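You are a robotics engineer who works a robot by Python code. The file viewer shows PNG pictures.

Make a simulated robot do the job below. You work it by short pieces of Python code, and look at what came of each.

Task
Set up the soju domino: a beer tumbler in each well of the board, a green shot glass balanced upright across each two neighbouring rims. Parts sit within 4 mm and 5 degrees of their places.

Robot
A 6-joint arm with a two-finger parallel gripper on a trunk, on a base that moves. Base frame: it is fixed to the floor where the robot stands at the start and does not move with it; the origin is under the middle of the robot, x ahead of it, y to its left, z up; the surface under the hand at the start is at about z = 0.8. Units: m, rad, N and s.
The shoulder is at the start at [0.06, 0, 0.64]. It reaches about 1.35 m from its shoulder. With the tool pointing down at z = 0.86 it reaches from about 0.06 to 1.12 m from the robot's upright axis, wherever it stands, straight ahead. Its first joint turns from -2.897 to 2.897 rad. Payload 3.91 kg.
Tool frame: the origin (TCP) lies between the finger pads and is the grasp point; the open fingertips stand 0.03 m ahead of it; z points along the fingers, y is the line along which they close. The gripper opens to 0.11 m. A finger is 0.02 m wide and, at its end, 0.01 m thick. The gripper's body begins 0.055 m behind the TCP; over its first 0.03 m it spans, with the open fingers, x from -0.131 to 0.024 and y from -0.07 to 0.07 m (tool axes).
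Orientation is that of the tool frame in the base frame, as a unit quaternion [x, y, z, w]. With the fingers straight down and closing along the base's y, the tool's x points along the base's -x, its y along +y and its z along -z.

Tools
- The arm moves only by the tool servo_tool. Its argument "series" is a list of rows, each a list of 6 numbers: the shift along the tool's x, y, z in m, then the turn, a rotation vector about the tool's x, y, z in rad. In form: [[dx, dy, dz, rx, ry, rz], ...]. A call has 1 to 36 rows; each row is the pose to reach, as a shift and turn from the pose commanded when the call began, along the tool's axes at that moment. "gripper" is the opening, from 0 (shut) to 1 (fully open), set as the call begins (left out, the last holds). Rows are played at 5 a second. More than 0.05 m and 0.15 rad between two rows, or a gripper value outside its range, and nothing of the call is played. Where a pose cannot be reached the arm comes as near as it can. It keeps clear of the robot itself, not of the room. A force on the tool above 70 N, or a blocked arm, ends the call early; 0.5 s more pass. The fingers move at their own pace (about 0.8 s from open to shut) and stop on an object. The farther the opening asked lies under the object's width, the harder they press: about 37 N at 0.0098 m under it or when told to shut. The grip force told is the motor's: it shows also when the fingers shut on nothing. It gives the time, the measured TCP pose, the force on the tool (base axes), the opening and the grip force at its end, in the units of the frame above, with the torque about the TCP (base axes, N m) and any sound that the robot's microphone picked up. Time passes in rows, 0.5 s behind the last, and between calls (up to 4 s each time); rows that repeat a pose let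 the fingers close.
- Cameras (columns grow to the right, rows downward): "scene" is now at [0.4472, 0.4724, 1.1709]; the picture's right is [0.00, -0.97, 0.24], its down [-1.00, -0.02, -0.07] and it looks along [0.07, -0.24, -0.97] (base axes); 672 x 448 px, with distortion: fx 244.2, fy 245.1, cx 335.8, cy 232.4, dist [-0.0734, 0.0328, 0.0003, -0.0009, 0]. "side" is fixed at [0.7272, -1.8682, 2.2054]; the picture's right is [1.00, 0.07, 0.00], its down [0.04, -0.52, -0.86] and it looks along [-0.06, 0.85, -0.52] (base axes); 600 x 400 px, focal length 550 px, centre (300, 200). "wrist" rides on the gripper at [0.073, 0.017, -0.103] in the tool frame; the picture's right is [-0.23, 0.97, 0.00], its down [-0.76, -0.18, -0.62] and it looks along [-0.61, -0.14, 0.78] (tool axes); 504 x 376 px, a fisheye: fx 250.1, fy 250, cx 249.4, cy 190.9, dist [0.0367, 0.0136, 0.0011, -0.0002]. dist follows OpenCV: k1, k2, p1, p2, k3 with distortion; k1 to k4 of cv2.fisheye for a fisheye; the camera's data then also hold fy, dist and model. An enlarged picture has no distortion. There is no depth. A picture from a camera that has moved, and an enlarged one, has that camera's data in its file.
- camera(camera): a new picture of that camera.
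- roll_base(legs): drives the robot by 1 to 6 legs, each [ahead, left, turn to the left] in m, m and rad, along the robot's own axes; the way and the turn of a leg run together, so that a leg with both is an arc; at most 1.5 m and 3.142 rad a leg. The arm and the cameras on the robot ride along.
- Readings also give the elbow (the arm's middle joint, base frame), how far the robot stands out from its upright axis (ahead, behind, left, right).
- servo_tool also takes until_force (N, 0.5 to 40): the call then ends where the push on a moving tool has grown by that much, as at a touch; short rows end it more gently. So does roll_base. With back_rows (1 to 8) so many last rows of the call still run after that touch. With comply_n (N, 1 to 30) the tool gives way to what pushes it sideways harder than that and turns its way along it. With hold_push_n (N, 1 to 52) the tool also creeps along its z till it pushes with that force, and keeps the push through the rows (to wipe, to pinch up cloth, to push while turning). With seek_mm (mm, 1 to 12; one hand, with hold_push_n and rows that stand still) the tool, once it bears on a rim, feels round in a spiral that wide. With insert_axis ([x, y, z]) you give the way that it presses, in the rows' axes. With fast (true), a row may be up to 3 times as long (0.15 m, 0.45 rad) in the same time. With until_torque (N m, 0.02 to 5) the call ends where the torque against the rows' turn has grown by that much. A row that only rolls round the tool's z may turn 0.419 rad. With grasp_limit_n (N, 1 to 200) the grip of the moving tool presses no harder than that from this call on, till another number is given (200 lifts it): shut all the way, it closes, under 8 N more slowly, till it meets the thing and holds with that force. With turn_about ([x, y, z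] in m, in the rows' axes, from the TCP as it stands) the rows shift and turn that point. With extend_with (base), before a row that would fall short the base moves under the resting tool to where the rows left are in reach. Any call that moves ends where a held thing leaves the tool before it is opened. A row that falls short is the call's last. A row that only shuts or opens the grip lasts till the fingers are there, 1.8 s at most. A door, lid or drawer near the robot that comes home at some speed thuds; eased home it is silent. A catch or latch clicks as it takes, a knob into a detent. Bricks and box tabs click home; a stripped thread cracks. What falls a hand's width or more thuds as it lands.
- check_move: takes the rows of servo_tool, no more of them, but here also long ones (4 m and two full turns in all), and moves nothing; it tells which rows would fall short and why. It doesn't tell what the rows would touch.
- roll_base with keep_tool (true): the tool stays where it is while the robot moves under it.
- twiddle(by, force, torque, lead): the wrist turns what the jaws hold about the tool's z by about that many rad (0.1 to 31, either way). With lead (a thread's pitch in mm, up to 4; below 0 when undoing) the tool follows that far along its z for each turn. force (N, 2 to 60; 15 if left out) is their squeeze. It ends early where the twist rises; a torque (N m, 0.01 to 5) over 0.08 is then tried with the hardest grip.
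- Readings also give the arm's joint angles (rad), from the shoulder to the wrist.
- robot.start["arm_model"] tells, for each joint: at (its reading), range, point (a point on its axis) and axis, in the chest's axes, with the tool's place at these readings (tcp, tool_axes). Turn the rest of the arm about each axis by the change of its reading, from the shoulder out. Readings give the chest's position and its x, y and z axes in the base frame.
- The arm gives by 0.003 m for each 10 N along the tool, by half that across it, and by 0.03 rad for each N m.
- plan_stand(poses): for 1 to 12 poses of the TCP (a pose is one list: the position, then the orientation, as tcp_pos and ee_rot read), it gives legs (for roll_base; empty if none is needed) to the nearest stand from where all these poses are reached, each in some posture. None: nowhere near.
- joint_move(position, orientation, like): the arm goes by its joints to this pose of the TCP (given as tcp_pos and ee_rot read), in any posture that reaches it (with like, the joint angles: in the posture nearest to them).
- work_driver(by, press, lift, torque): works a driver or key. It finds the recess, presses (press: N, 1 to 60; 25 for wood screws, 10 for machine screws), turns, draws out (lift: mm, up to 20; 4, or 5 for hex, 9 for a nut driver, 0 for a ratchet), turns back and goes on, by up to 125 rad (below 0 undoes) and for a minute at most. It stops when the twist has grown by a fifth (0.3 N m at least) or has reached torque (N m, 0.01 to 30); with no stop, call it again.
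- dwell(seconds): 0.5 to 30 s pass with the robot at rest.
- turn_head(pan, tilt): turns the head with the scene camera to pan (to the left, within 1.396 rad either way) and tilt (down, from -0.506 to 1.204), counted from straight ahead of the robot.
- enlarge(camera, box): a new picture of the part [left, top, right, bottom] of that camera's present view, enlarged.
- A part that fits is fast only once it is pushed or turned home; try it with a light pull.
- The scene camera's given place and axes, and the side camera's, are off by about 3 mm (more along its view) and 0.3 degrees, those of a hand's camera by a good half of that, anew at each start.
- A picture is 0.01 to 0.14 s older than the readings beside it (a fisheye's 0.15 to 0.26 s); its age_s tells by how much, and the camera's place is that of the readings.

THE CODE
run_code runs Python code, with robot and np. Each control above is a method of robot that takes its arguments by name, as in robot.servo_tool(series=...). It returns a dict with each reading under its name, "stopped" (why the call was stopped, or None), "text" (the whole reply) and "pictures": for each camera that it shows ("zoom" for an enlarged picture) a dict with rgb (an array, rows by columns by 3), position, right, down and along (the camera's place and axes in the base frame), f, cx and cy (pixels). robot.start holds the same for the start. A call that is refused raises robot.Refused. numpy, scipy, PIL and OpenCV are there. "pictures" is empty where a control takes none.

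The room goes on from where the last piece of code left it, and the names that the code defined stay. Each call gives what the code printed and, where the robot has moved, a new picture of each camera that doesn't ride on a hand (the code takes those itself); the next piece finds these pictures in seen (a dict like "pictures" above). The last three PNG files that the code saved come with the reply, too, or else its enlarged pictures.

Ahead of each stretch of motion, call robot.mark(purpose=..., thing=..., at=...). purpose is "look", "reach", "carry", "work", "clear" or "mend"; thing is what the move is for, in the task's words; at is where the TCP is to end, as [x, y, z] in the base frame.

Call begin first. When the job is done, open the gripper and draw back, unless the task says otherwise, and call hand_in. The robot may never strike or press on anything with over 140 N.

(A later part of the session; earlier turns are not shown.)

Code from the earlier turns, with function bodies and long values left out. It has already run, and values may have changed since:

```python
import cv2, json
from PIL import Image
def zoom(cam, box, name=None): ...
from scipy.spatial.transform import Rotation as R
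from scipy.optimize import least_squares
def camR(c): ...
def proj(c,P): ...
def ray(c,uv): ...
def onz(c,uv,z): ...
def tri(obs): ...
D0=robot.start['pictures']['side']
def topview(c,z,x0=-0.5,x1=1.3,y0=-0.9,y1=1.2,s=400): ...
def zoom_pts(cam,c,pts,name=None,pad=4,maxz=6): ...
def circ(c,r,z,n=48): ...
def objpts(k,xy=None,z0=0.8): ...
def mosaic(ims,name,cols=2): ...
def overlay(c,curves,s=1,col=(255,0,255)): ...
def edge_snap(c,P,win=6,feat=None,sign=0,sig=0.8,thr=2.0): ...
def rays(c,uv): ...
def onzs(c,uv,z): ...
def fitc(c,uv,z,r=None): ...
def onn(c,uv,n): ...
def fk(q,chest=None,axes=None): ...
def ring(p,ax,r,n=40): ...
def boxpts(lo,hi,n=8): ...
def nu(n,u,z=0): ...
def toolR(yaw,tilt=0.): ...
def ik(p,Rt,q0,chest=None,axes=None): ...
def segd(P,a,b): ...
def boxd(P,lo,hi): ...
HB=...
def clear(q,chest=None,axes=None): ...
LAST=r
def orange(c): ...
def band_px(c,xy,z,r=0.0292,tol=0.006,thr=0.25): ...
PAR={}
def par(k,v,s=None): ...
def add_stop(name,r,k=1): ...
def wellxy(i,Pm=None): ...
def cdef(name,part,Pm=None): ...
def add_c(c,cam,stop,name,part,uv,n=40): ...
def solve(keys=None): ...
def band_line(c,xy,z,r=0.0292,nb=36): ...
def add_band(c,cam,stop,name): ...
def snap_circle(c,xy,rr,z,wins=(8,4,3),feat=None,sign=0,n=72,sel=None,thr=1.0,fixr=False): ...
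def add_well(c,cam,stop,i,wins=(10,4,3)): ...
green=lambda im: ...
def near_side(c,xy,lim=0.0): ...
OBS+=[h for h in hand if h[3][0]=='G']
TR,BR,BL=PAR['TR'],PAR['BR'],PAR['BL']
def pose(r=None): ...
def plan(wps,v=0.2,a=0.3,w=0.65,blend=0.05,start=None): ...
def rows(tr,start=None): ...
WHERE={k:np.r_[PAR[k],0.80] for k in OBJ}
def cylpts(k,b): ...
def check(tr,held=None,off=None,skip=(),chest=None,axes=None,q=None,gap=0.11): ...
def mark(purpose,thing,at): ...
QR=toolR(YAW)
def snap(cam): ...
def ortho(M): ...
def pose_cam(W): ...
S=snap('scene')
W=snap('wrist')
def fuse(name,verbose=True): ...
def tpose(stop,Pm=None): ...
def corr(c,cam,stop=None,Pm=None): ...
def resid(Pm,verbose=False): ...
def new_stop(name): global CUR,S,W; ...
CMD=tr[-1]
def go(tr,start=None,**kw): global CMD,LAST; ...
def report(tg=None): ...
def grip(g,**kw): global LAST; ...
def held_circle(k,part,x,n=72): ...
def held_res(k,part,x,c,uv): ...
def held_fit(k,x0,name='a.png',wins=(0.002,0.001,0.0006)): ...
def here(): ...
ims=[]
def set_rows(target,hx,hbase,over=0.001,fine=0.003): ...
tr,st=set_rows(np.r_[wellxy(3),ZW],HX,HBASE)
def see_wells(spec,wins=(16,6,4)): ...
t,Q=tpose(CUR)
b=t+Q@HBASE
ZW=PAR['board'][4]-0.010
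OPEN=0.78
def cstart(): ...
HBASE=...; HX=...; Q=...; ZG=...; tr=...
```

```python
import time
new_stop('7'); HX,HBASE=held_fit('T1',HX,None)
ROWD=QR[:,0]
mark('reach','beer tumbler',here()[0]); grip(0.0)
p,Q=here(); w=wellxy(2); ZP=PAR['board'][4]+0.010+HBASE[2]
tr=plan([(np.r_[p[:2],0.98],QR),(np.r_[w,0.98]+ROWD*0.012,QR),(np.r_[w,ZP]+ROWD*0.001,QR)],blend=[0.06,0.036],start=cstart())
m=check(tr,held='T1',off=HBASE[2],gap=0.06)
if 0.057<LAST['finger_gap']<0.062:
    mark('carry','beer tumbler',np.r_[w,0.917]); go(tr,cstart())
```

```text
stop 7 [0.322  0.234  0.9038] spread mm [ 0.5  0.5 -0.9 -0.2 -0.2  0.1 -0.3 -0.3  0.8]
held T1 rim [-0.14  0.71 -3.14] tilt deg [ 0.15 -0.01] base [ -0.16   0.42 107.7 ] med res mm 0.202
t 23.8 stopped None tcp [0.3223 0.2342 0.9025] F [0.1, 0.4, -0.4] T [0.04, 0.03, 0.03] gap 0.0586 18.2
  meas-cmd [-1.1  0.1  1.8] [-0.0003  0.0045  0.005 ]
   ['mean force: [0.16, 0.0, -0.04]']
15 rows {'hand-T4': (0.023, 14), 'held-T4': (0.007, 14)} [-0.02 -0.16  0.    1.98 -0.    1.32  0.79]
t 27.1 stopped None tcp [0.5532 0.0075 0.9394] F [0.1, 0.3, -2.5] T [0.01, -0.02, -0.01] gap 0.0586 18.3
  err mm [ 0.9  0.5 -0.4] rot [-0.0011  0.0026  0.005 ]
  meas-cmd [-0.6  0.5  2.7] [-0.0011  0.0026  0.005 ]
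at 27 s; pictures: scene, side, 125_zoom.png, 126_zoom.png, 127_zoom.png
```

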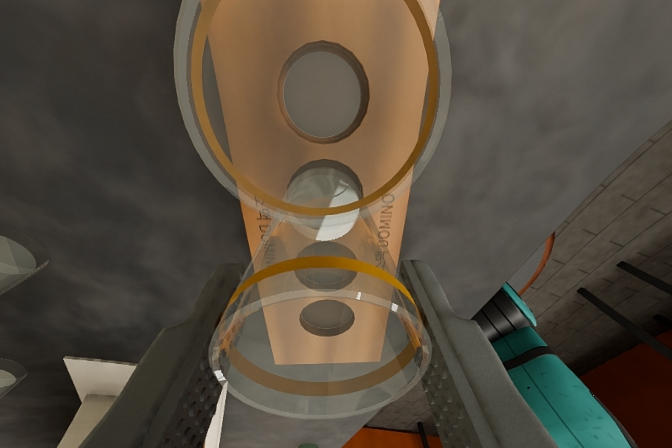

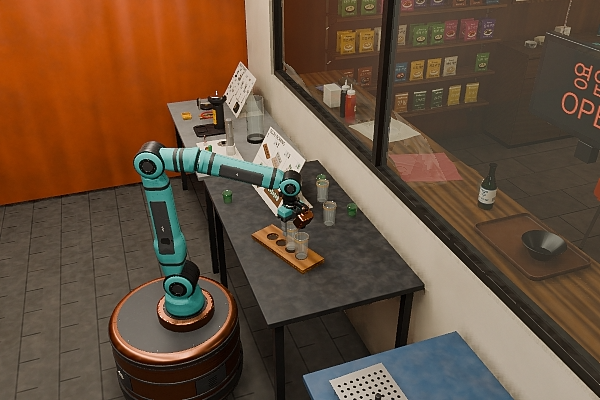

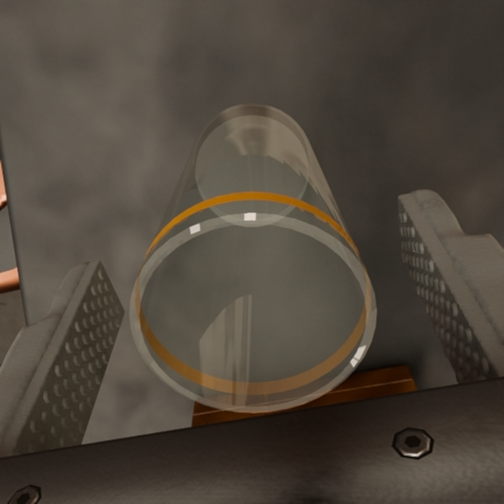

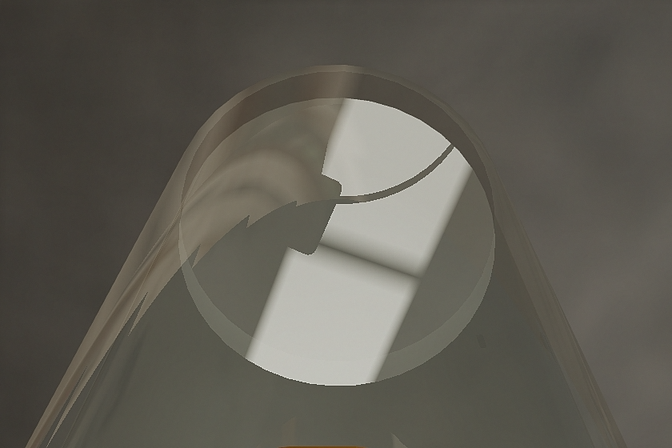

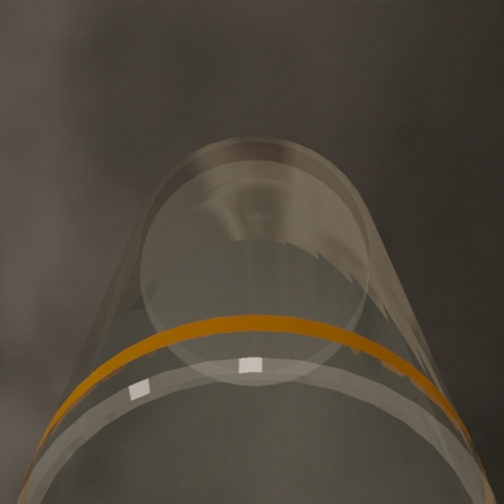

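```python
new_stop('8'); HX,HBASE=held_fit('T1',HX)
see_wells(dict(scene=[2,1,0],wrist=[2,1])); solve(['s_'+CUR,'board']); resid(PAR,CUR)
t,Q=tpose(CUR); print('base',t+Q@HBASE,'rim',t+Q@HX[:3],'well',wellxy(2),PAR['s_'+CUR])
```

```text
stop 8 [0.5532 0.007  0.9392] spread mm [-0.   0.5  0.2 -0.2 -0.2 -0.4  0.2 -0.4  0.2]
held T1 rim [ 0.26 -0.13 -4.56] tilt deg [-0.34 -0.6 ] base [ -0.89   0.53 106.28] med res mm 0.125
scene 8 well 2 46 mean 0.18 rms 0.23 mm
scene 8 well 1 61 mean 0.08 rms 0.21 mm
scene 8 well 0 71 mean 0.02 rms 0.14 mm
wrist 8 well 2 61 mean -0.19 rms 0.31 mm
wrist 8 well 1 72 mean -0.21 rms 0.34 mm
base [0.5539 0.0066 0.8337] rim [0.5528 0.0071 0.9445] well [0.553  0.0063] [-0.0002  0.      0.0008 -0.0008 -0.0009 -0.0004]
at 27 s; pictures: a.png
```

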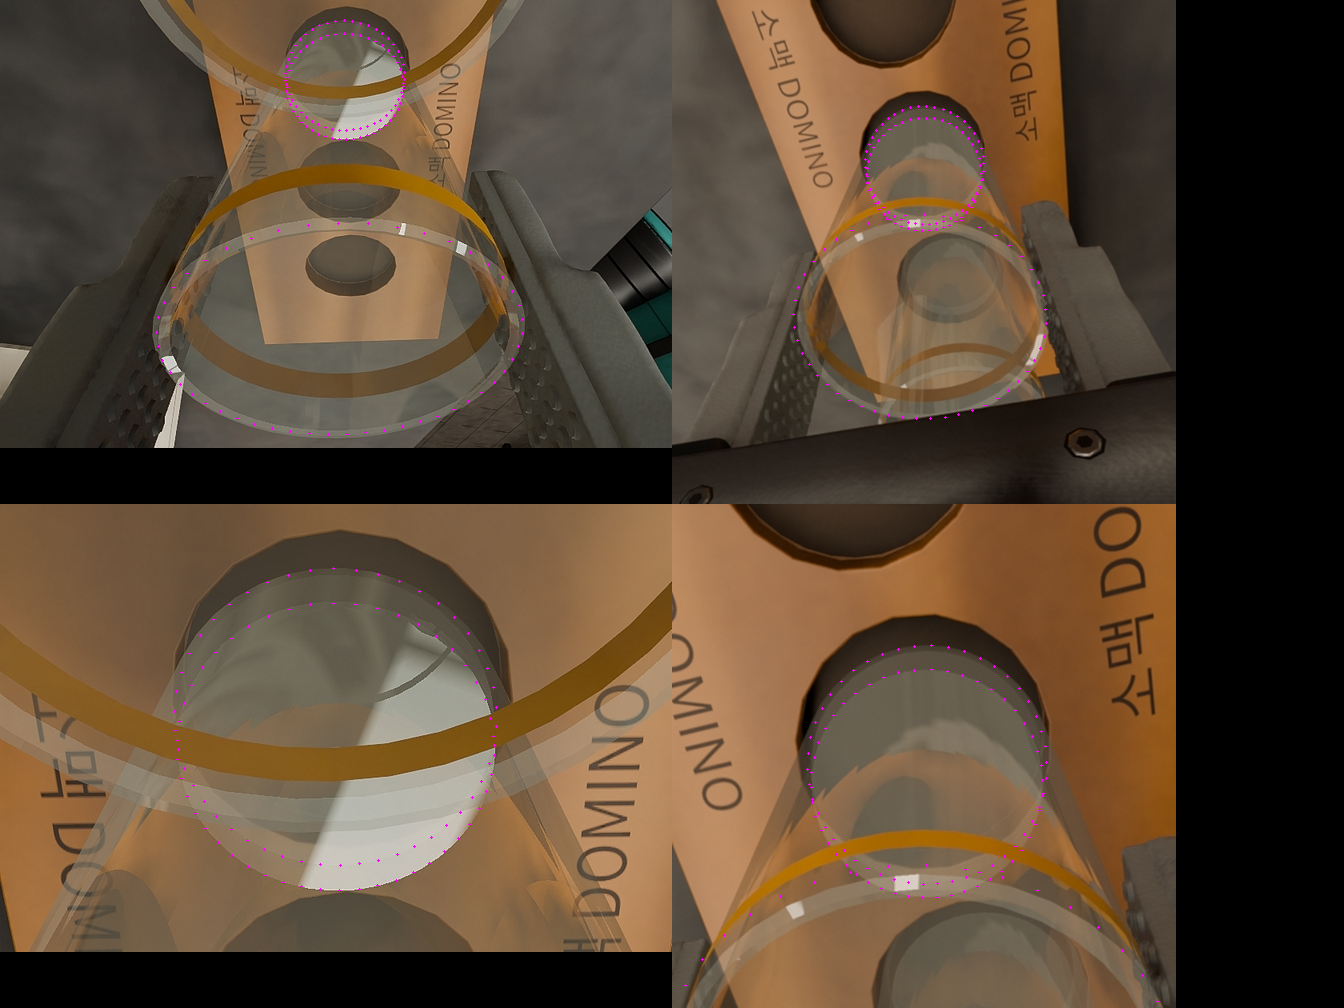

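```python
def held_fit(k,x0,name='a.png',wins=(0.002,0.001,0.0006),band=True):
    x=np.array(x0,float); St,Wt=corr(S,'scene','tool'),corr(W,'wrist','tool')
    allp=np.vstack([held_circle(k,p,x) for p in('rim','base')]); bp=np.vstack([held_circle(k,p,x) for p in('floor','base')])
    zs=corr(zoom_pts('scene',St,allp,pad=10),'scene','tool'); zw=corr(zoom_pts('wrist',Wt,allp,pad=8),'wrist','tool')
    zb=corr(zoom_pts('scene',St,bp,pad=14),'scene','tool'); zbw=corr(zoom_pts('wrist',Wt,bp,pad=14),'wrist','tool')
    if k[0]=='T' and band:
        fixed=[]
        for c in (zs,zw):
            P=held_circle(k,'band',x).mean(0); fixed.append((c,'band',band_line(c,P[:2],P[2],PAR['Tband'][1])))
        x[:3]=least_squares(lambda y:np.concatenate([held_res(k,p,np.r_[y,x[3:]],c,uv) for c,p,uv in fixed])/2e-4,x[:3],loss='cauchy',x_scale=1e-3).x
    todo=[(zb,'floor',-1,1),(zbw,'floor',-1,1),(zs,'rim',0,0.55),(zw,'rim',0,0.55)]
    for wn in wins:
        ob=[]
        for c,p,sg,kk in todo:
            P=held_circle(k,p,x); px=kk*wn*c['f']/((P.mean(0)-c['position'])@c['along'])
            uv,_=edge_snap(c,P,max(px,2.5),lambda im:im[...,2]*0.7+im[...,1]*0.3,-1,sig=1.0,thr=0.8); ob.append((c,p,uv))
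        s=least_squares(lambda y:np.concatenate([held_res(k,p,y,c,uv) for c,p,uv in ob if len(uv)])/2e-4,x,loss='cauchy',x_scale=[1e-3]*3+[1e-2]*2); x=s.x
    base=held_circle(k,'base',x).mean(0)
    print('held',k,'rim',np.round(x[:3]*1e3,2),'tilt deg',np.round(np.degrees(x[3:]),2),'base',np.round(base*1e3,2),'med res mm',round(np.median(np.abs(s.fun))*0.2,3),[len(o[2]) for o in ob])
    cur=[held_circle(k,p,x,48) for p in('rim','floor','base')]
    if name: mosaic([overlay(c,cur) for c in(zs,zw,zb,zbw)],name)
    return x,base
HX,HBASE=held_fit('T1',[0,0.0003,-0.0045,0,0],None,band=False)
tr,st=set_rows(np.r_[wellxy(2),ZW],HX,HBASE,over=0.0007)
if np.linalg.norm(tr[-1][0][:2]-st[0][:2])<0.002:
    mark('carry','beer tumbler',tr[-1][0]); go(tr,st,until_force=4)
    new_stop('9'); HX,HBASE=held_fit('T1',HX,band=False)
    see_wells(dict(scene=[2,1,0],wrist=[2,1])); solve(['s_'+CUR,'board'])
    t,Q=tpose(CUR); print('base',t+Q@HBASE,'rim',t+Q@HX[:3],'well',wellxy(2),ZW)
```

```text
held T1 rim [-0.62  0.31 -4.85] tilt deg [-0.12 -0.08] base [ -0.77   0.54 105.99] med res mm 0.159 [66, 68, 71, 69]
correction mm [ -0.8  -0.4 -21.9] turn [0.0008 0.0009 0.    ] 11 rows
t 30.1 stopped stopped in row 11: the force on the tool changed by as much as was asked; the commanded pose now lies on the row's line, as far along as the tool got tcp [0.5503 0.0074 0.9175] F [0.5, 0.1, -1.5] T [0.03, -0.02, 0.01] gap 0.0586 18.3
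  err mm [-2.1  0.9  0.1] rot [-0.0006  0.0002  0.0018]
  meas-cmd [-2.8  0.8  3.4] [-0.0019  0.0017  0.005 ]
   ["stopped in row 11: the force on the tool changed by as much as was asked; the commanded pose now lies on the row's line, as far along as the tool got"]
stop 9 [0.5508 0.007  0.9179] spread mm [-0.5  0.4 -0.4  0.5  0.1 -0.3 -0.1 -0.5  0.7]
held T1 rim [-0.63  0.27 -4.71] tilt deg [-0.13 -0.1 ] base [ -0.82   0.51 106.13] med res mm 0.16 [71, 68, 71, 69]
base [0.5525 0.0069 0.8117] rim [0.5523 0.0069 0.9226] well [0.553  0.0063] 0.8121092706340068
at 30 s; pictures: scene, side, a.png
```

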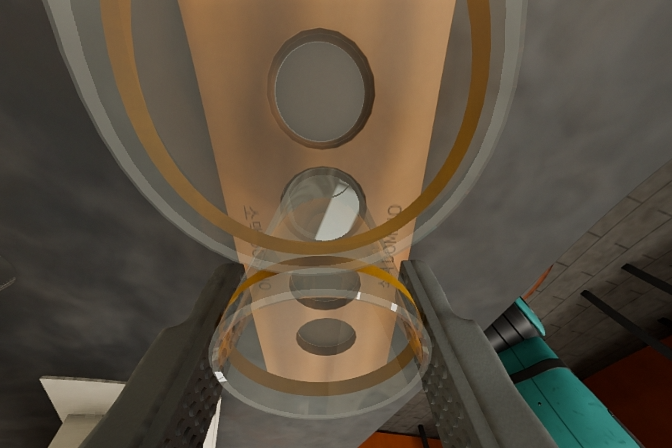

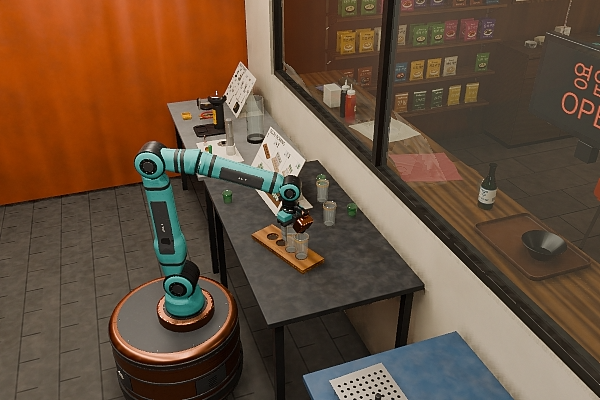

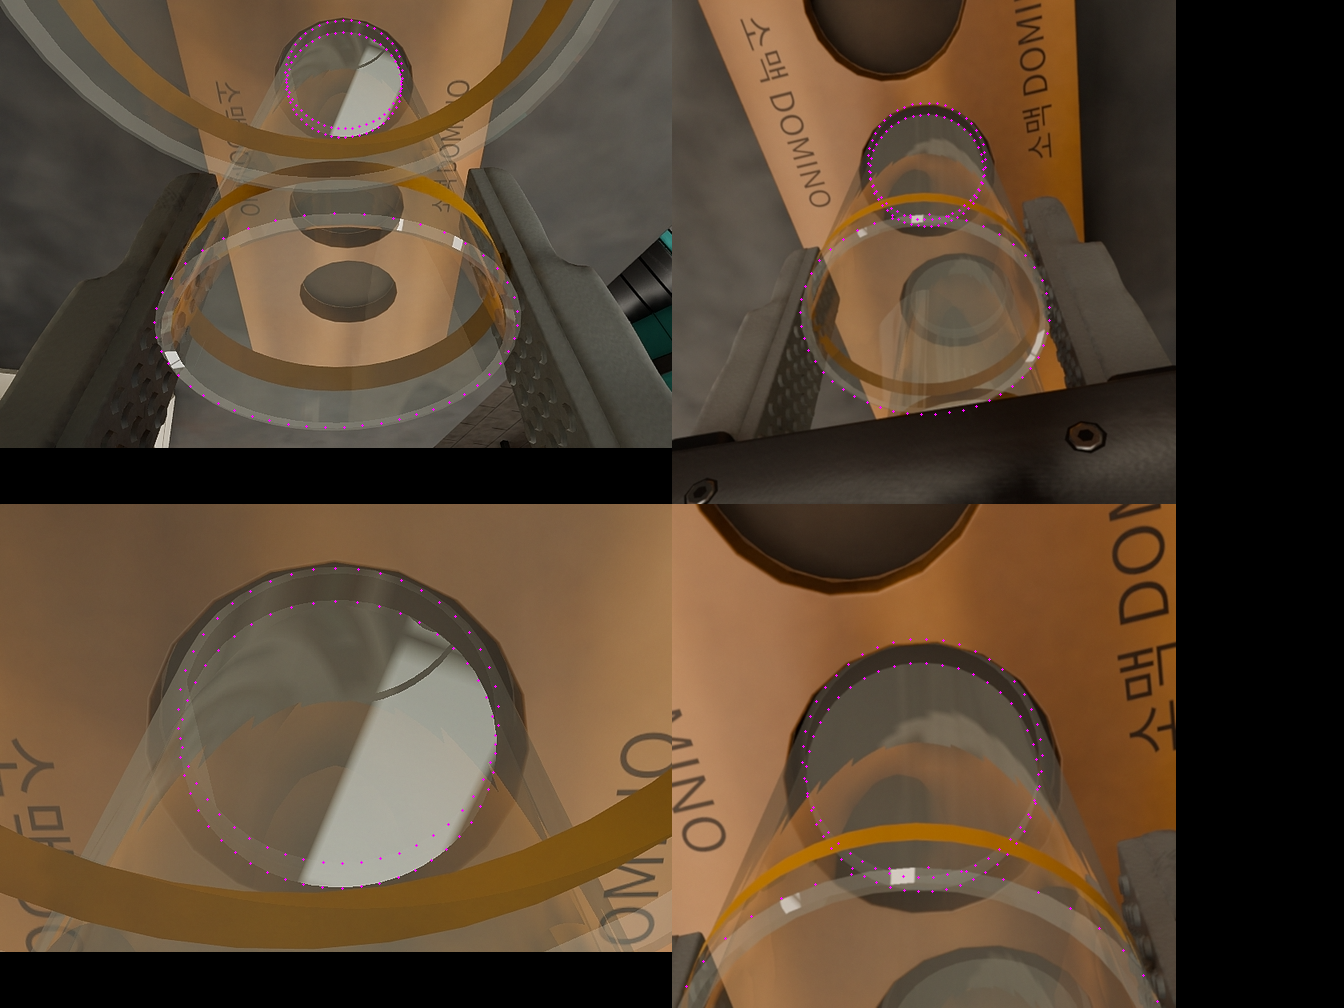

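```python
mark('clear','beer tumbler',np.r_[t[:2],0.98]); grip(OPEN)
new_stop('10'); HX,HBASE=held_fit('T1',HX,None,band=False); WHERE['T1']=np.r_[wellxy(2),ZW]
p,Q=here(); xy=PAR['T3']
tr=plan([(np.r_[p[:2],1.0],QR),(np.r_[xy,0.99],QR),(np.r_[xy,ZG],QR)],blend=[0.045,0.045],start=cstart())
m=check(tr,skip=['T1','T3'],gap=0.086)
if min(v[0] for k,v in m.items() if k!='hand-T4')>0.02:
    mark('reach','beer tumbler',tr[-1][0]); go(tr,cstart())
    new_stop('11'); HX,HBASE=held_fit('T3',[0,0,-0.006,0,0])
```

```text
t 30.8 stopped None tcp [0.5517 0.0068 0.9168] F [-0.1, -0.4, 0.4] T [-0.01, 0.0, 0.0] gap 0.0854 0.1
  meas-cmd [-1.4  0.2  2.7] [-0.0011  0.0036  0.005 ]
   ['mean force: [0.16, 0.16, -0.24]']
stop 10 [0.5519 0.0064 0.917 ] spread mm [-0.2  0.4 -0.2  0.1  0.7  0.6  0.2 -1.  -0.3]
held T1 rim [-0.02  0.07 -4.34] tilt deg [ 0.04 -0.18] base [ -0.37   0.   106.5 ] med res mm 0.13 [72, 68, 72, 72]
17 rows {'hand-T4': (0.023, 1), 'hand-G3': (0.052, 16)} [-0.36  0.18  0.    1.67 -0.    1.29  1.13]
t 35.3 stopped None tcp [0.7075 0.2419 0.9033] F [-0.3, -0.2, -0.1] T [0.01, 0.03, 0.0] gap 0.0854 0.1
  err mm [1.7 1.5 1.3] rot [-0.0003  0.0045  0.005 ]
  meas-cmd [0.6 1.3 4.2] [-0.0003  0.0045  0.005 ]
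stop 11 [0.7065 0.2415 0.9032] spread mm [ 1.   0.4  0.1 -0.3  0.1 -0.1 -0.7 -0.6 -0. ]
held T3 rim [-1.27 -1.58 -5.68] tilt deg [-0.1  -0.07] base [ -1.4   -1.39 105.17] med res mm 0.128 [72, 69, 72, 63]
at 35 s; pictures: scene, side, a.png
```

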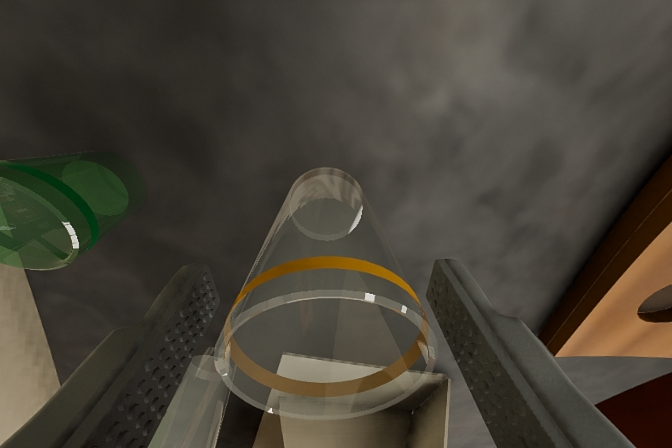

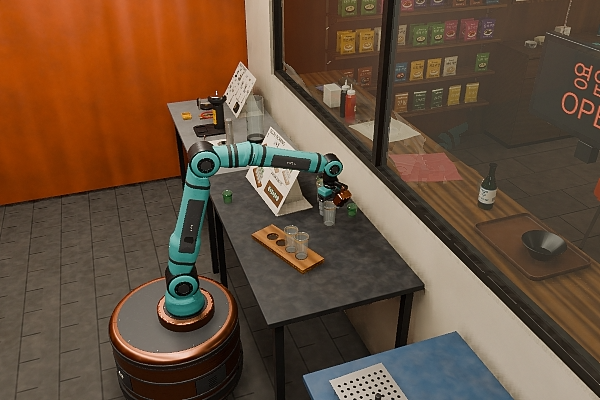

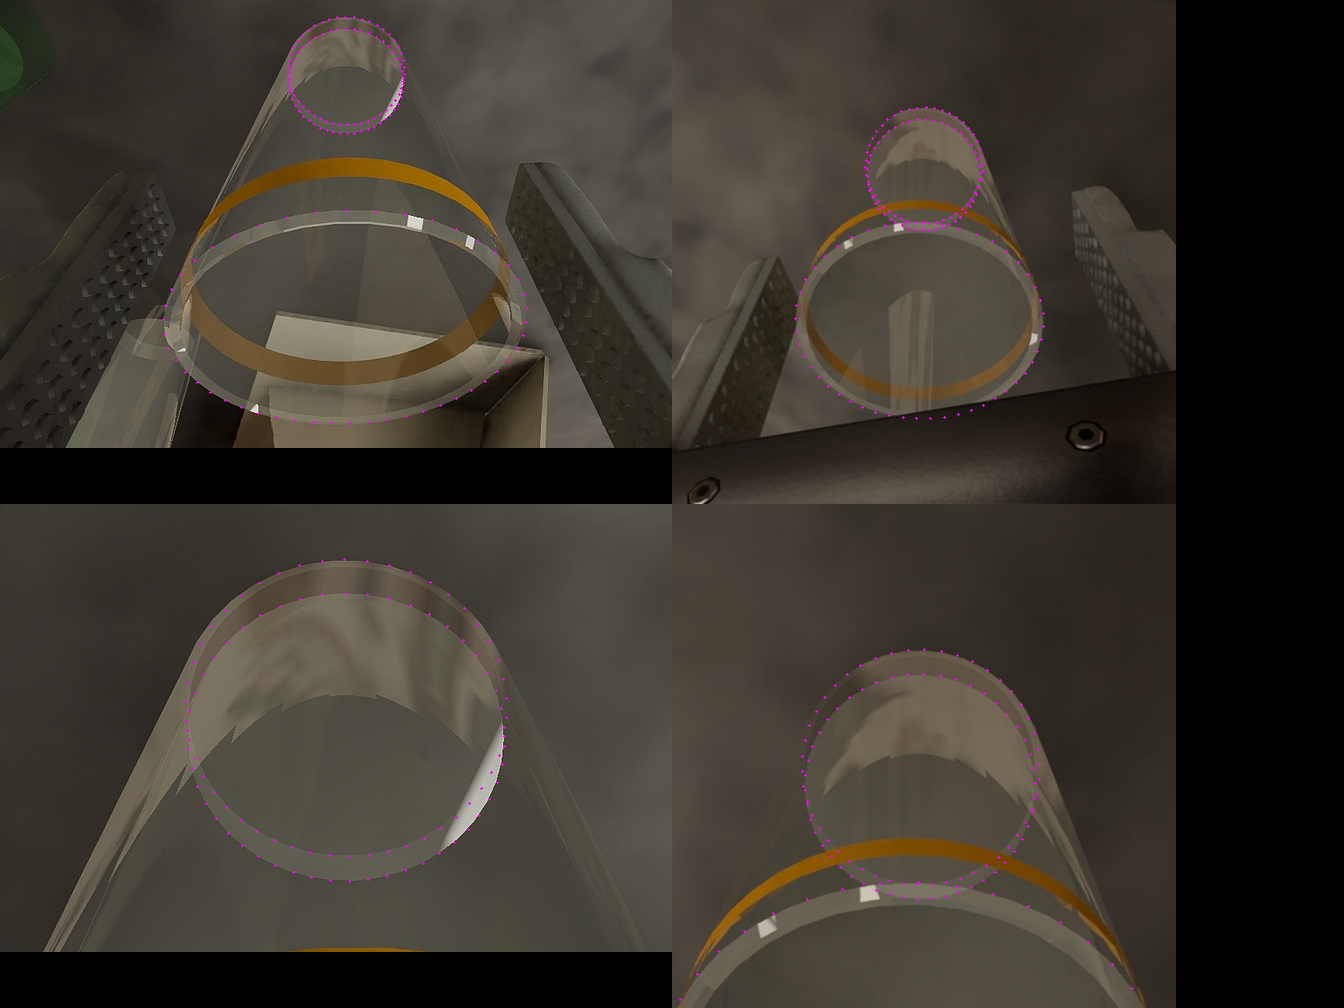

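```python
def close_on(hx):
    global LAST,CMD
    d=np.array([hx[0],hx[1]-0.0003,0])
    if np.linalg.norm(d)<0.001: return grip(0.0)
    LAST=robot.servo_tool(series=[[float(d[0]),float(d[1]),0,0,0,0]]*5,gripper=0.0); CMD=(CMD[0]+CMD[1]@d,CMD[1]); report()
W11=W; S11=S
mark('reach','beer tumbler',here()[0]); close_on(HX)
new_stop('12'); HX,HBASE=held_fit('T3',[0,0.0003,HX[2],0,0],None)
p,Q=here(); w=wellxy(1); ZP=PAR['board'][4]+0.010+HBASE[2]
tr=plan([(np.r_[p[:2],0.98],QR),(np.r_[w,0.98]+ROWD*0.022,QR),(np.r_[w,ZP]+ROWD*0.001,QR)],blend=[0.06,0.036],start=cstart())
m=check(tr,held='T3',off=HBASE[2],gap=0.06)
if 0.057<LAST['finger_gap']<0.062 and LAST['grip_force']>12:
    mark('carry','beer tumbler',np.r_[w,0.917]); go(tr,cstart())
    new_stop('13'); HX,HBASE=held_fit('T3',HX,band=False)
    see_wells(dict(scene=[1,0],wrist=[1,0])); solve(['s_'+CUR,'board']); resid(PAR,CUR)
    t,Q=tpose(CUR); print('base',t+Q@HBASE,'rim',t+Q@HX[:3],'well',wellxy(1),PAR['s_'+CUR])
```

```text
t 36.9 stopped None tcp [0.706  0.2394 0.903 ] F [0.2, 0.6, -0.2] T [0.01, 0.01, -0.01] gap 0.0602 0.4
  meas-cmd [-0.5  1.1  3.9] [0.0045 0.0003 0.0006]
   ['mean force: [-0.07, -0.28, 0.22]']
stop 12 [0.7059 0.2385 0.9025] spread mm [ 0.1  0.9  0.5 -0.4  0.3  0.3  0.2 -1.1 -0.8]
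held T3 rim [ 0.44  0.34 -6.04] tilt deg [-0.13 -0.09] base [  0.27   0.6  104.8 ] med res mm 0.197 [72, 53, 72, 45]
15 rows {'hand-T1': (0.023, 14), 'hand-T4': (0.046, 14), 'held-T1': (0.007, 14)} [-0.11 -0.23  0.    2.05 -0.    1.33  0.89]
at 37 s; pictures: scene, side, 178_zoom.png, 179_zoom.png, 180_zoom.png
```

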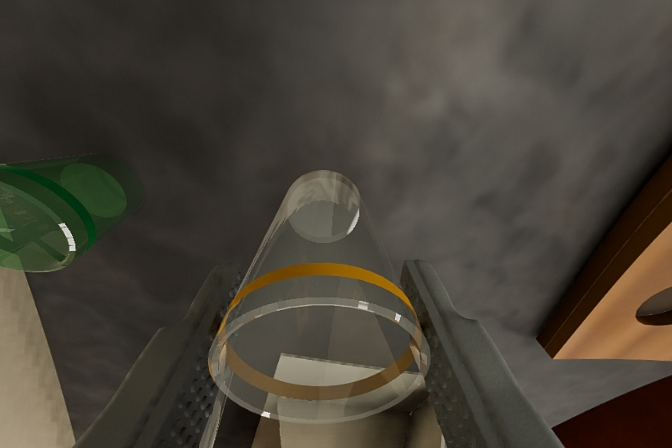

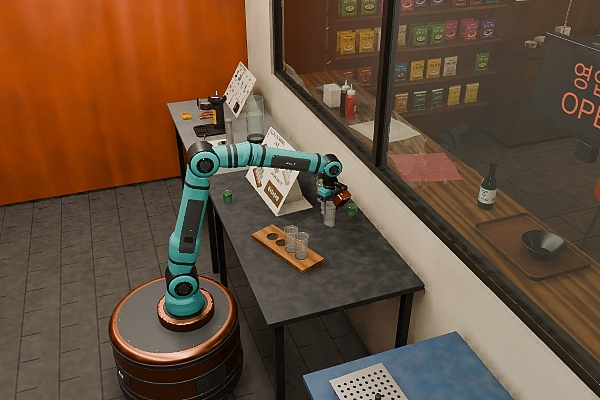

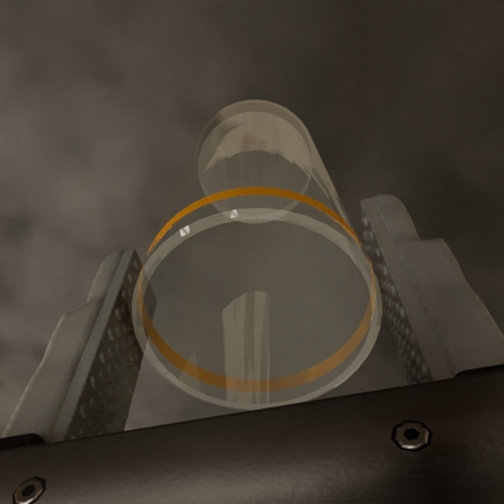

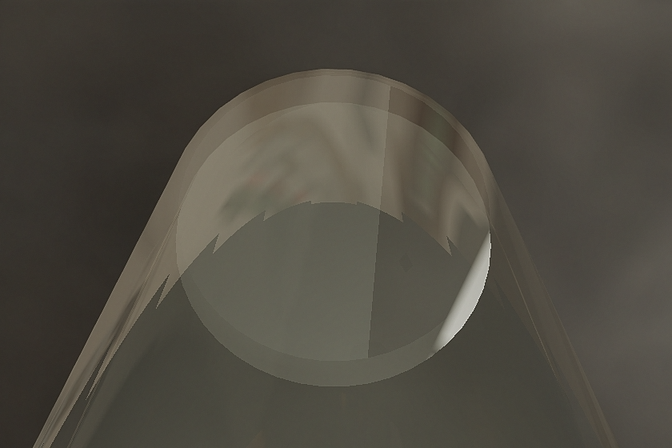

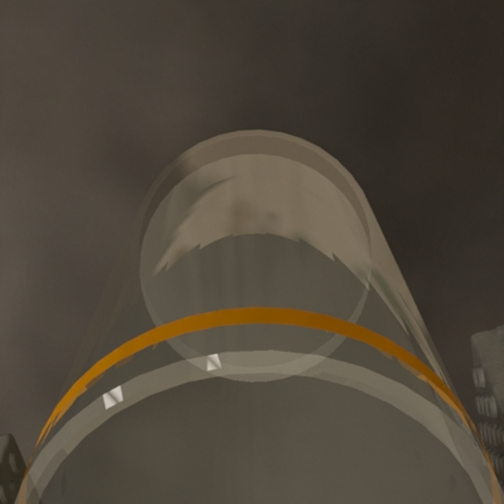

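```python
LAST=robot.dwell(seconds=0.5); report()
if 0.057<LAST['finger_gap']<0.062 and LAST['grip_force']>12:
    mark('carry','beer tumbler',np.r_[w,0.917]); go(tr,cstart())
    new_stop('13'); HX,HBASE=held_fit('T3',HX,band=False)
    see_wells(dict(scene=[1,0],wrist=[1,0])); solve(['s_'+CUR,'board']); resid(PAR,CUR)
    t,Q=tpose(CUR); print('base',t+Q@HBASE,'rim',t+Q@HX[:3],'well',wellxy(1),PAR['s_'+CUR])
```

```text
t 37.4 stopped None tcp [0.7063 0.2396 0.9031] F [0.0, 0.5, 0.0] T [0.02, 0.01, -0.02] gap 0.0594 18.4
  meas-cmd [-0.2  1.3  4. ] [0.0026 0.0011 0.0006]
   ['mean force: [-0.34, 0.3, -0.08]']
t 41.3 stopped None tcp [0.5074 0.0496 0.9368] F [-0.6, -1.1, -1.3] T [-0.04, 0.0, -0.01] gap 0.0593 17.8
  err mm [ 0.2 -1.3 -0.1] rot [0.0026 0.0011 0.0006]
  meas-cmd [-0.5 -1.1  3.3] [0.0026 0.0011 0.0006]
stop 13 [0.5076 0.0494 0.9376] spread mm [-0.2  0.2 -0.8 -0.1  0.2 -0.   0.3 -0.4  0.8]
held T3 rim [ 0.95  0.29 -5.43] tilt deg [-0.2  -0.17] base [  0.63   0.68 105.41] med res mm 0.127 [66, 69, 72, 72]
scene 13 well 1 49 mean 0.27 rms 0.40 mm
scene 13 well 0 62 mean 0.05 rms 0.15 mm
wrist 13 well 1 59 mean -0.09 rms 0.17 mm
wrist 13 well 0 72 mean -0.09 rms 0.18 mm
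base [0.5074 0.0504 0.8323] rim [0.5071 0.0501 0.9431] well [0.5079 0.0502] [-0.     -0.0001  0.0001 -0.0001 -0.      0.0007]
at 41 s; pictures: scene, side, a.png
```

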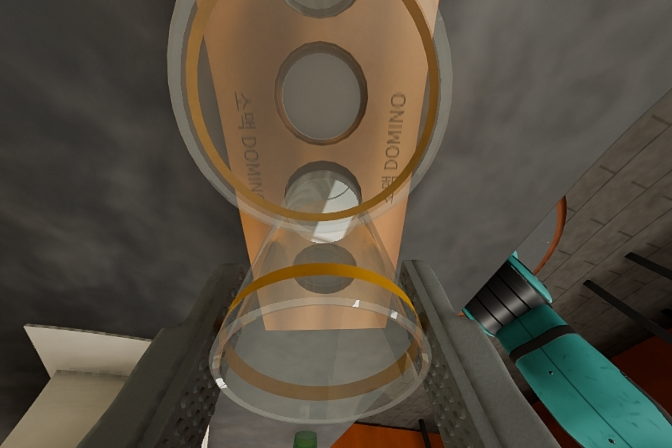

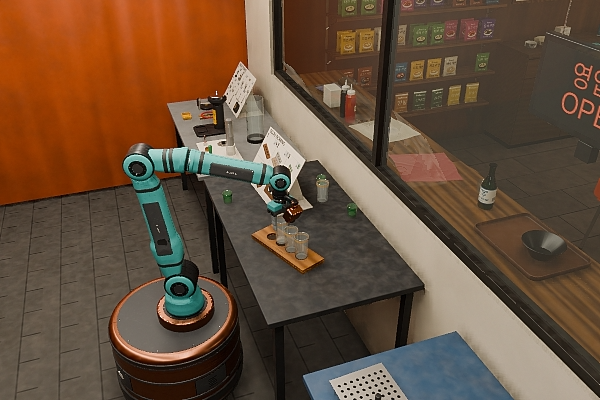

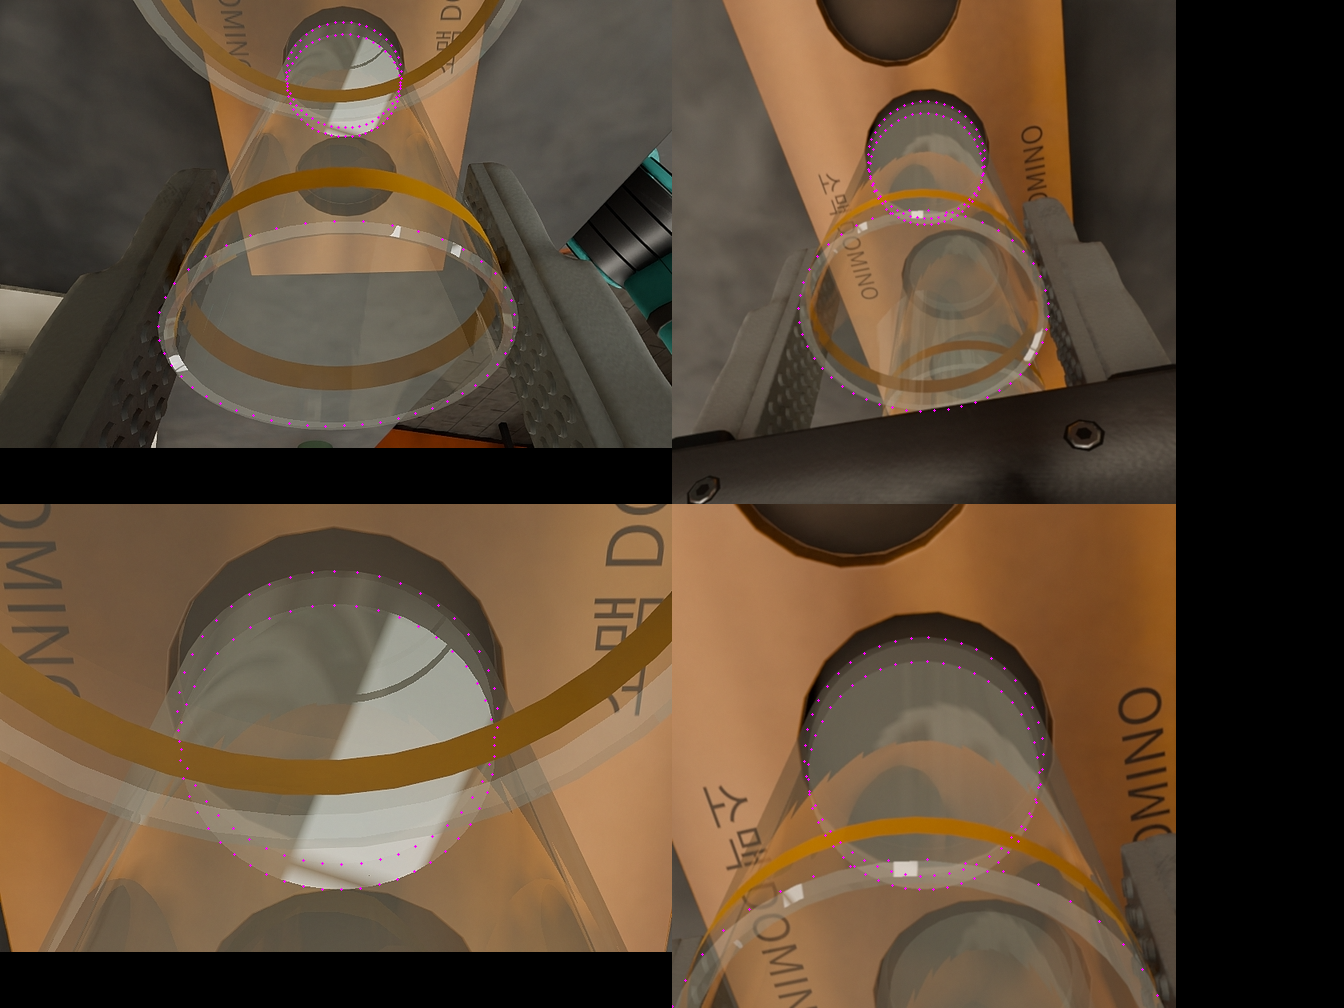

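```python
tr,st=set_rows(np.r_[wellxy(1),ZW],HX,HBASE,over=0.0007)
mark('carry','beer tumbler',tr[-1][0]); go(tr,st,until_force=4)
new_stop('14'); HX,HBASE=held_fit('T3',HX,band=False)
see_wells(dict(scene=[1,0],wrist=[1,0])); solve(['s_'+CUR,'board'])
t,Q=tpose(CUR); print('base',t+Q@HBASE,'rim',t+Q@HX[:3],'well',wellxy(1),ZW)
HB['body']=([-0.026,-0.056,-0.115],[0.026,0.056,-0.055])
p,Q=here(); xy=PAR['T2']
for zg in (0.903,0.912,0.918):
    tr=plan([(np.r_[p[:2],1.0],QR),(np.r_[0.725,0.30,1.0],QR),(np.r_[xy,0.995],QR),(np.r_[xy,zg],QR)],blend=[0.045,0.08,0.045],start=cstart())
    m=check(tr,skip=['T2','T3'],gap=0.086)
print('fk-meas',fk(LAST['joint angles'],LAST['chest position'])[1]-p)
```

```text
correction mm [  0.6  -0.1 -20.2] turn [-0.0021  0.0026  0.    ] 11 rows
t 43.7 stopped None tcp [0.5077 0.0508 0.9166] F [0.0, 1.2, -0.4] T [0.02, -0.04, -0.01] gap 0.0593 18.2
  err mm [-0.7  1.4 -0.2] rot [ 0.003  -0.0034 -0.002 ]
  meas-cmd [-1.  0.  4.] [ 0.0047 -0.0015  0.0006]
stop 14 [0.5076 0.0501 0.9167] spread mm [ 0.1  0.7 -0.1  0.2  0.4 -0.  -0.2 -1.1  0.2]
held T3 rim [ 0.95  0.29 -5.45] tilt deg [-0.2  -0.18] base [  0.59   0.66 105.39] med res mm 0.128 [72, 70, 72, 72]
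base [0.5077 0.0516 0.8118] rim [0.5073 0.0513 0.9226] well [0.5079 0.0502] 0.8121092706340068
22 rows {'fore-card': (0.022, 21), 'hand-card': (0.043, 15), 'hand-T1': (0.022, 0), 'hand-T4': (0.031, 0)} [-0.63  0.29  0.    1.53 -0.    1.32  1.41]
21 rows {'fore-card': (0.029, 20), 'hand-card': (0.041, 14), 'hand-T1': (0.022, 0), 'hand-T4': (0.031, 0)} [-0.63  0.28  0.    1.52 -0.    1.34  1.41]
21 rows {'fore-card': (0.034, 20), 'hand-card': (0.041, 14), 'hand-T1': (0.022, 0), 'hand-T4': (0.031, 0)} [-0.63  0.28  0.    1.51 -0.    1.35  1.41]
fk-meas [-0.0021 -0.0005  0.0028]
at 44 s; pictures: scene, side, a.png
```

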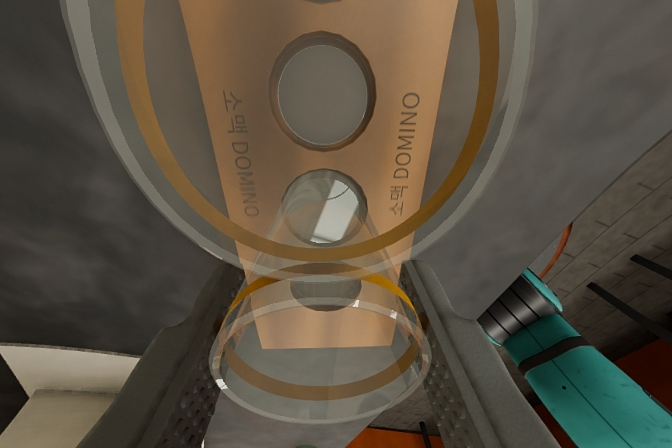

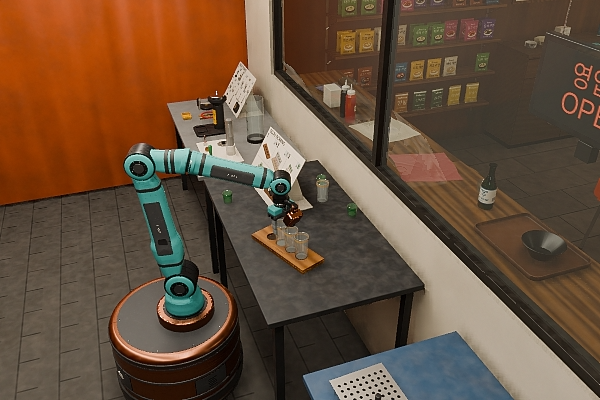

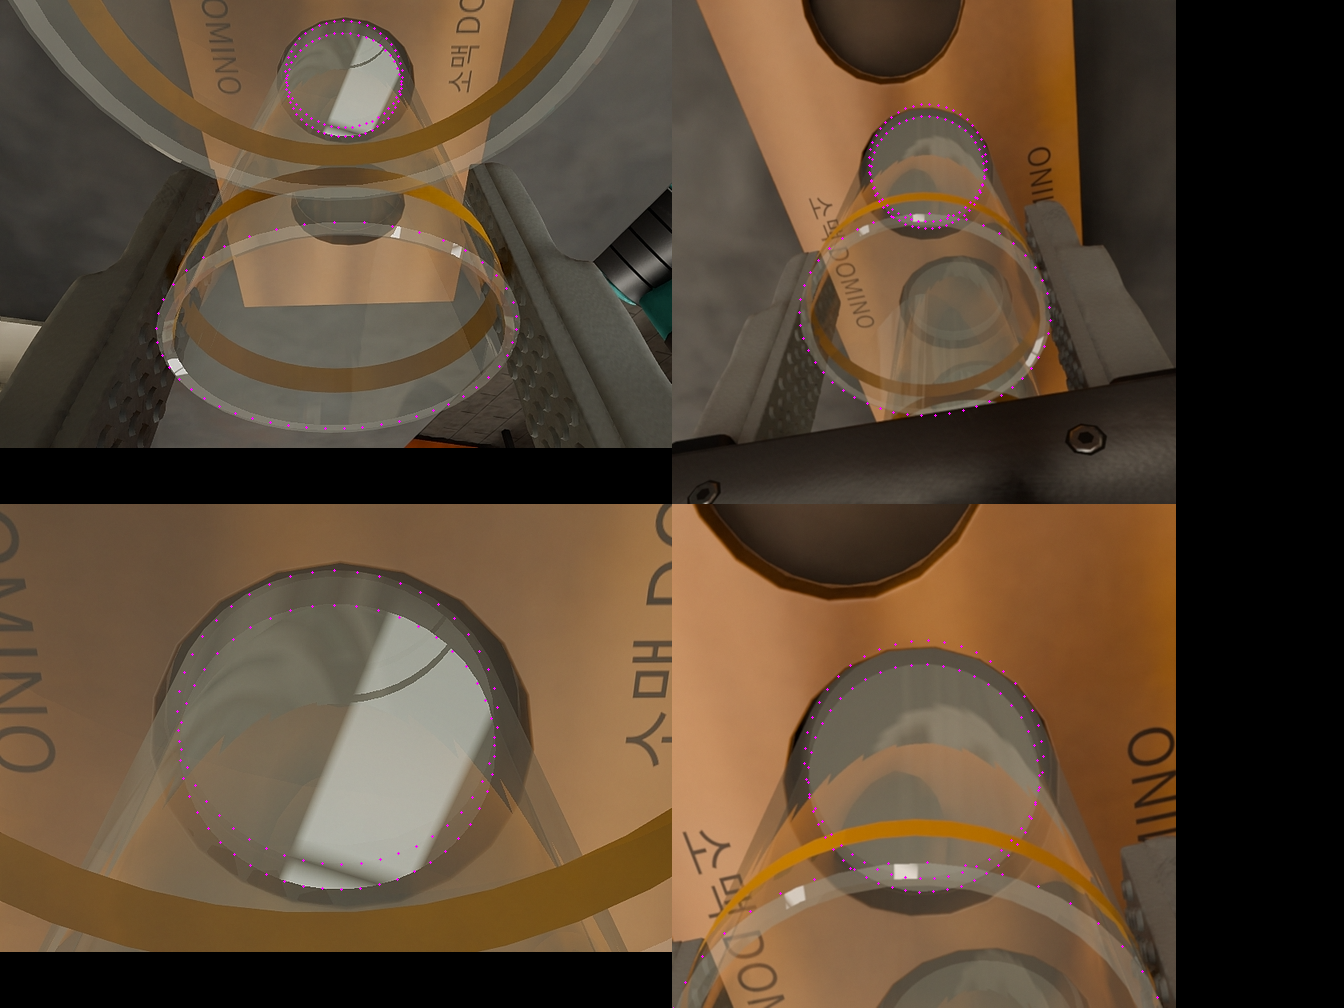

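```python
def arm_overlay(name,box=None,extra=()):
    hd=LAST['robot x, y, heading'][2]+0.002; axes=R.from_rotvec([0,0,hd]).as_matrix().T
    q,e=ik(*here(),LAST['joint angles'],LAST['chest position'],axes); pts,t,Rm,fr=fk(q,LAST['chest position'],axes)
    Dc=corr(D0,'side')
    c=corr(zoom('side',box) if box else zoom_pts('side',Dc,np.array([pts[4],pts[5],t]),pad=12),'side')
    fa=pts[5]-pts[4]; cur=[]
    nn=np.cross(fa,pts[5]-c['position']); nn/=np.linalg.norm(nn)
    for s in(-1,1): cur.append(np.linspace(pts[4],pts[5],60)+s*0.046*nn)
    im=cv2.resize(c['rgb'],None,fx=2,fy=2,interpolation=cv2.INTER_CUBIC)
    for P in cur+list(extra):
        for u,v in proj(c,P): cv2.circle(im,(int(u*2+.5),int(v*2+.5)),2,(255,0,255),-1)
    Image.fromarray(im).save(name); print(pts[3],LAST['elbow'])
arm_overlay('a.png',extra=[boxpts(*HB[k])@here()[1].T+here()[0] for k in('body',)])
```

```text
[-0.0271 -0.0114  1.2286] [-0.0273, -0.0116, 1.2276]
at 44 s; pictures: a.png
```

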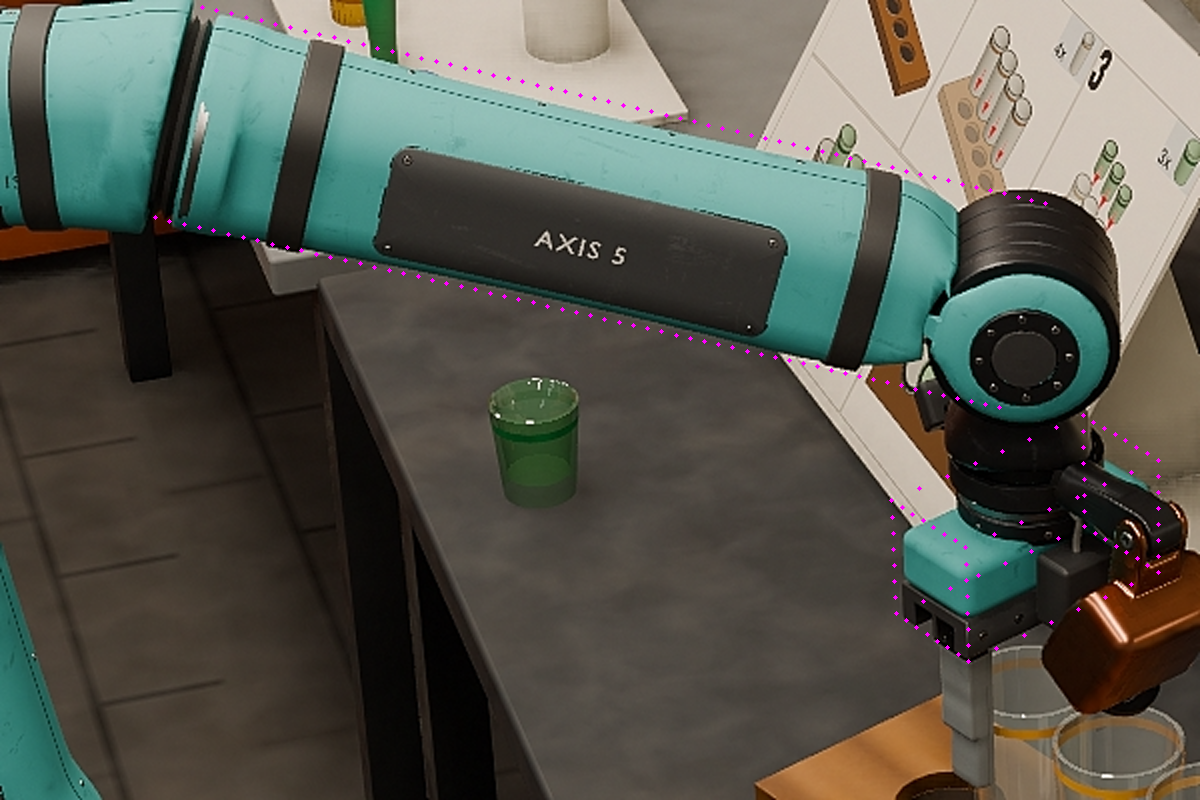

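```python
HB['cam']=([0.03,-0.002,-0.14],[0.1,0.036,-0.088])
mark('clear','beer tumbler',np.r_[t[:2],0.98]); grip(OPEN)
new_stop('15'); WHERE['T3']=np.r_[wellxy(1),ZW]
p,Q=here(); xy=PAR['T2']; Q2=toolR(np.radians(120))
tr=plan([(np.r_[p[:2],1.0],QR),(np.r_[0.725,0.30,1.0],Q2),(np.r_[xy,0.995],Q2),(np.r_[xy,0.909],Q2)],blend=[0.045,0.08,0.045],start=cstart())
m=check(tr,skip=['T2','T3'],gap=0.086)
if min(v[0] for k,v in m.items())>0.02:
    mark('reach','beer tumbler',tr[-1][0]); go(tr,cstart())
    new_stop('16'); HX,HBASE=held_fit('T2',[0,0,0.001,0,0])
    arm_overlay('b.png',extra=[np.linspace(TR,TR+BL-BR,30)])
```

```text
t 44.4 stopped None tcp [0.508  0.0513 0.9166] F [0.8, -0.4, 0.5] T [0.01, 0.02, 0.0] gap 0.0862 0.1
  meas-cmd [-0.7  0.5  4. ] [0.0044 0.003  0.005 ]
   ['mean force: [-0.1, -0.22, -0.16]']
stop 15 [0.5079 0.0506 0.9167] spread mm [ 0.1  0.7 -0.1  0.1  0.4 -0.  -0.2 -1.   0.2]
21 rows {'fore-card': (0.027, 20), 'hand-card': (0.045, 14), 'hand-T1': (0.022, 0), 'hand-T4': (0.031, 0)} [-0.63  0.28  0.    1.53 -0.    1.33  1.68]
t 49.5 stopped None tcp [0.6658 0.4461 0.909 ] F [-0.2, -0.1, 0.3] T [0.01, -0.03, 0.0] gap 0.0862 0.0
  err mm [-0.7  2.   0. ] rot [ 0.0055  0.0015 -0.0018]
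  meas-cmd [-1.5  1.8  4.1] [ 0.0055  0.0015 -0.0018]
stop 16 [0.6652 0.4446 0.9093] spread mm [ 0.6  1.5 -0.3 -0.   0.2  0.  -0.6 -1.7  0.3]
held T2 rim [-1.36  1.12  1.39] tilt deg [ 0.25 -0.27] base [ -1.87   0.64 112.23] med res mm 0.117 [72, 68, 64, 72]
[0.2274 0.1227 1.1975] [0.2253, 0.1192, 1.1984]
at 50 s; pictures: scene, side, a.png, b.png
```

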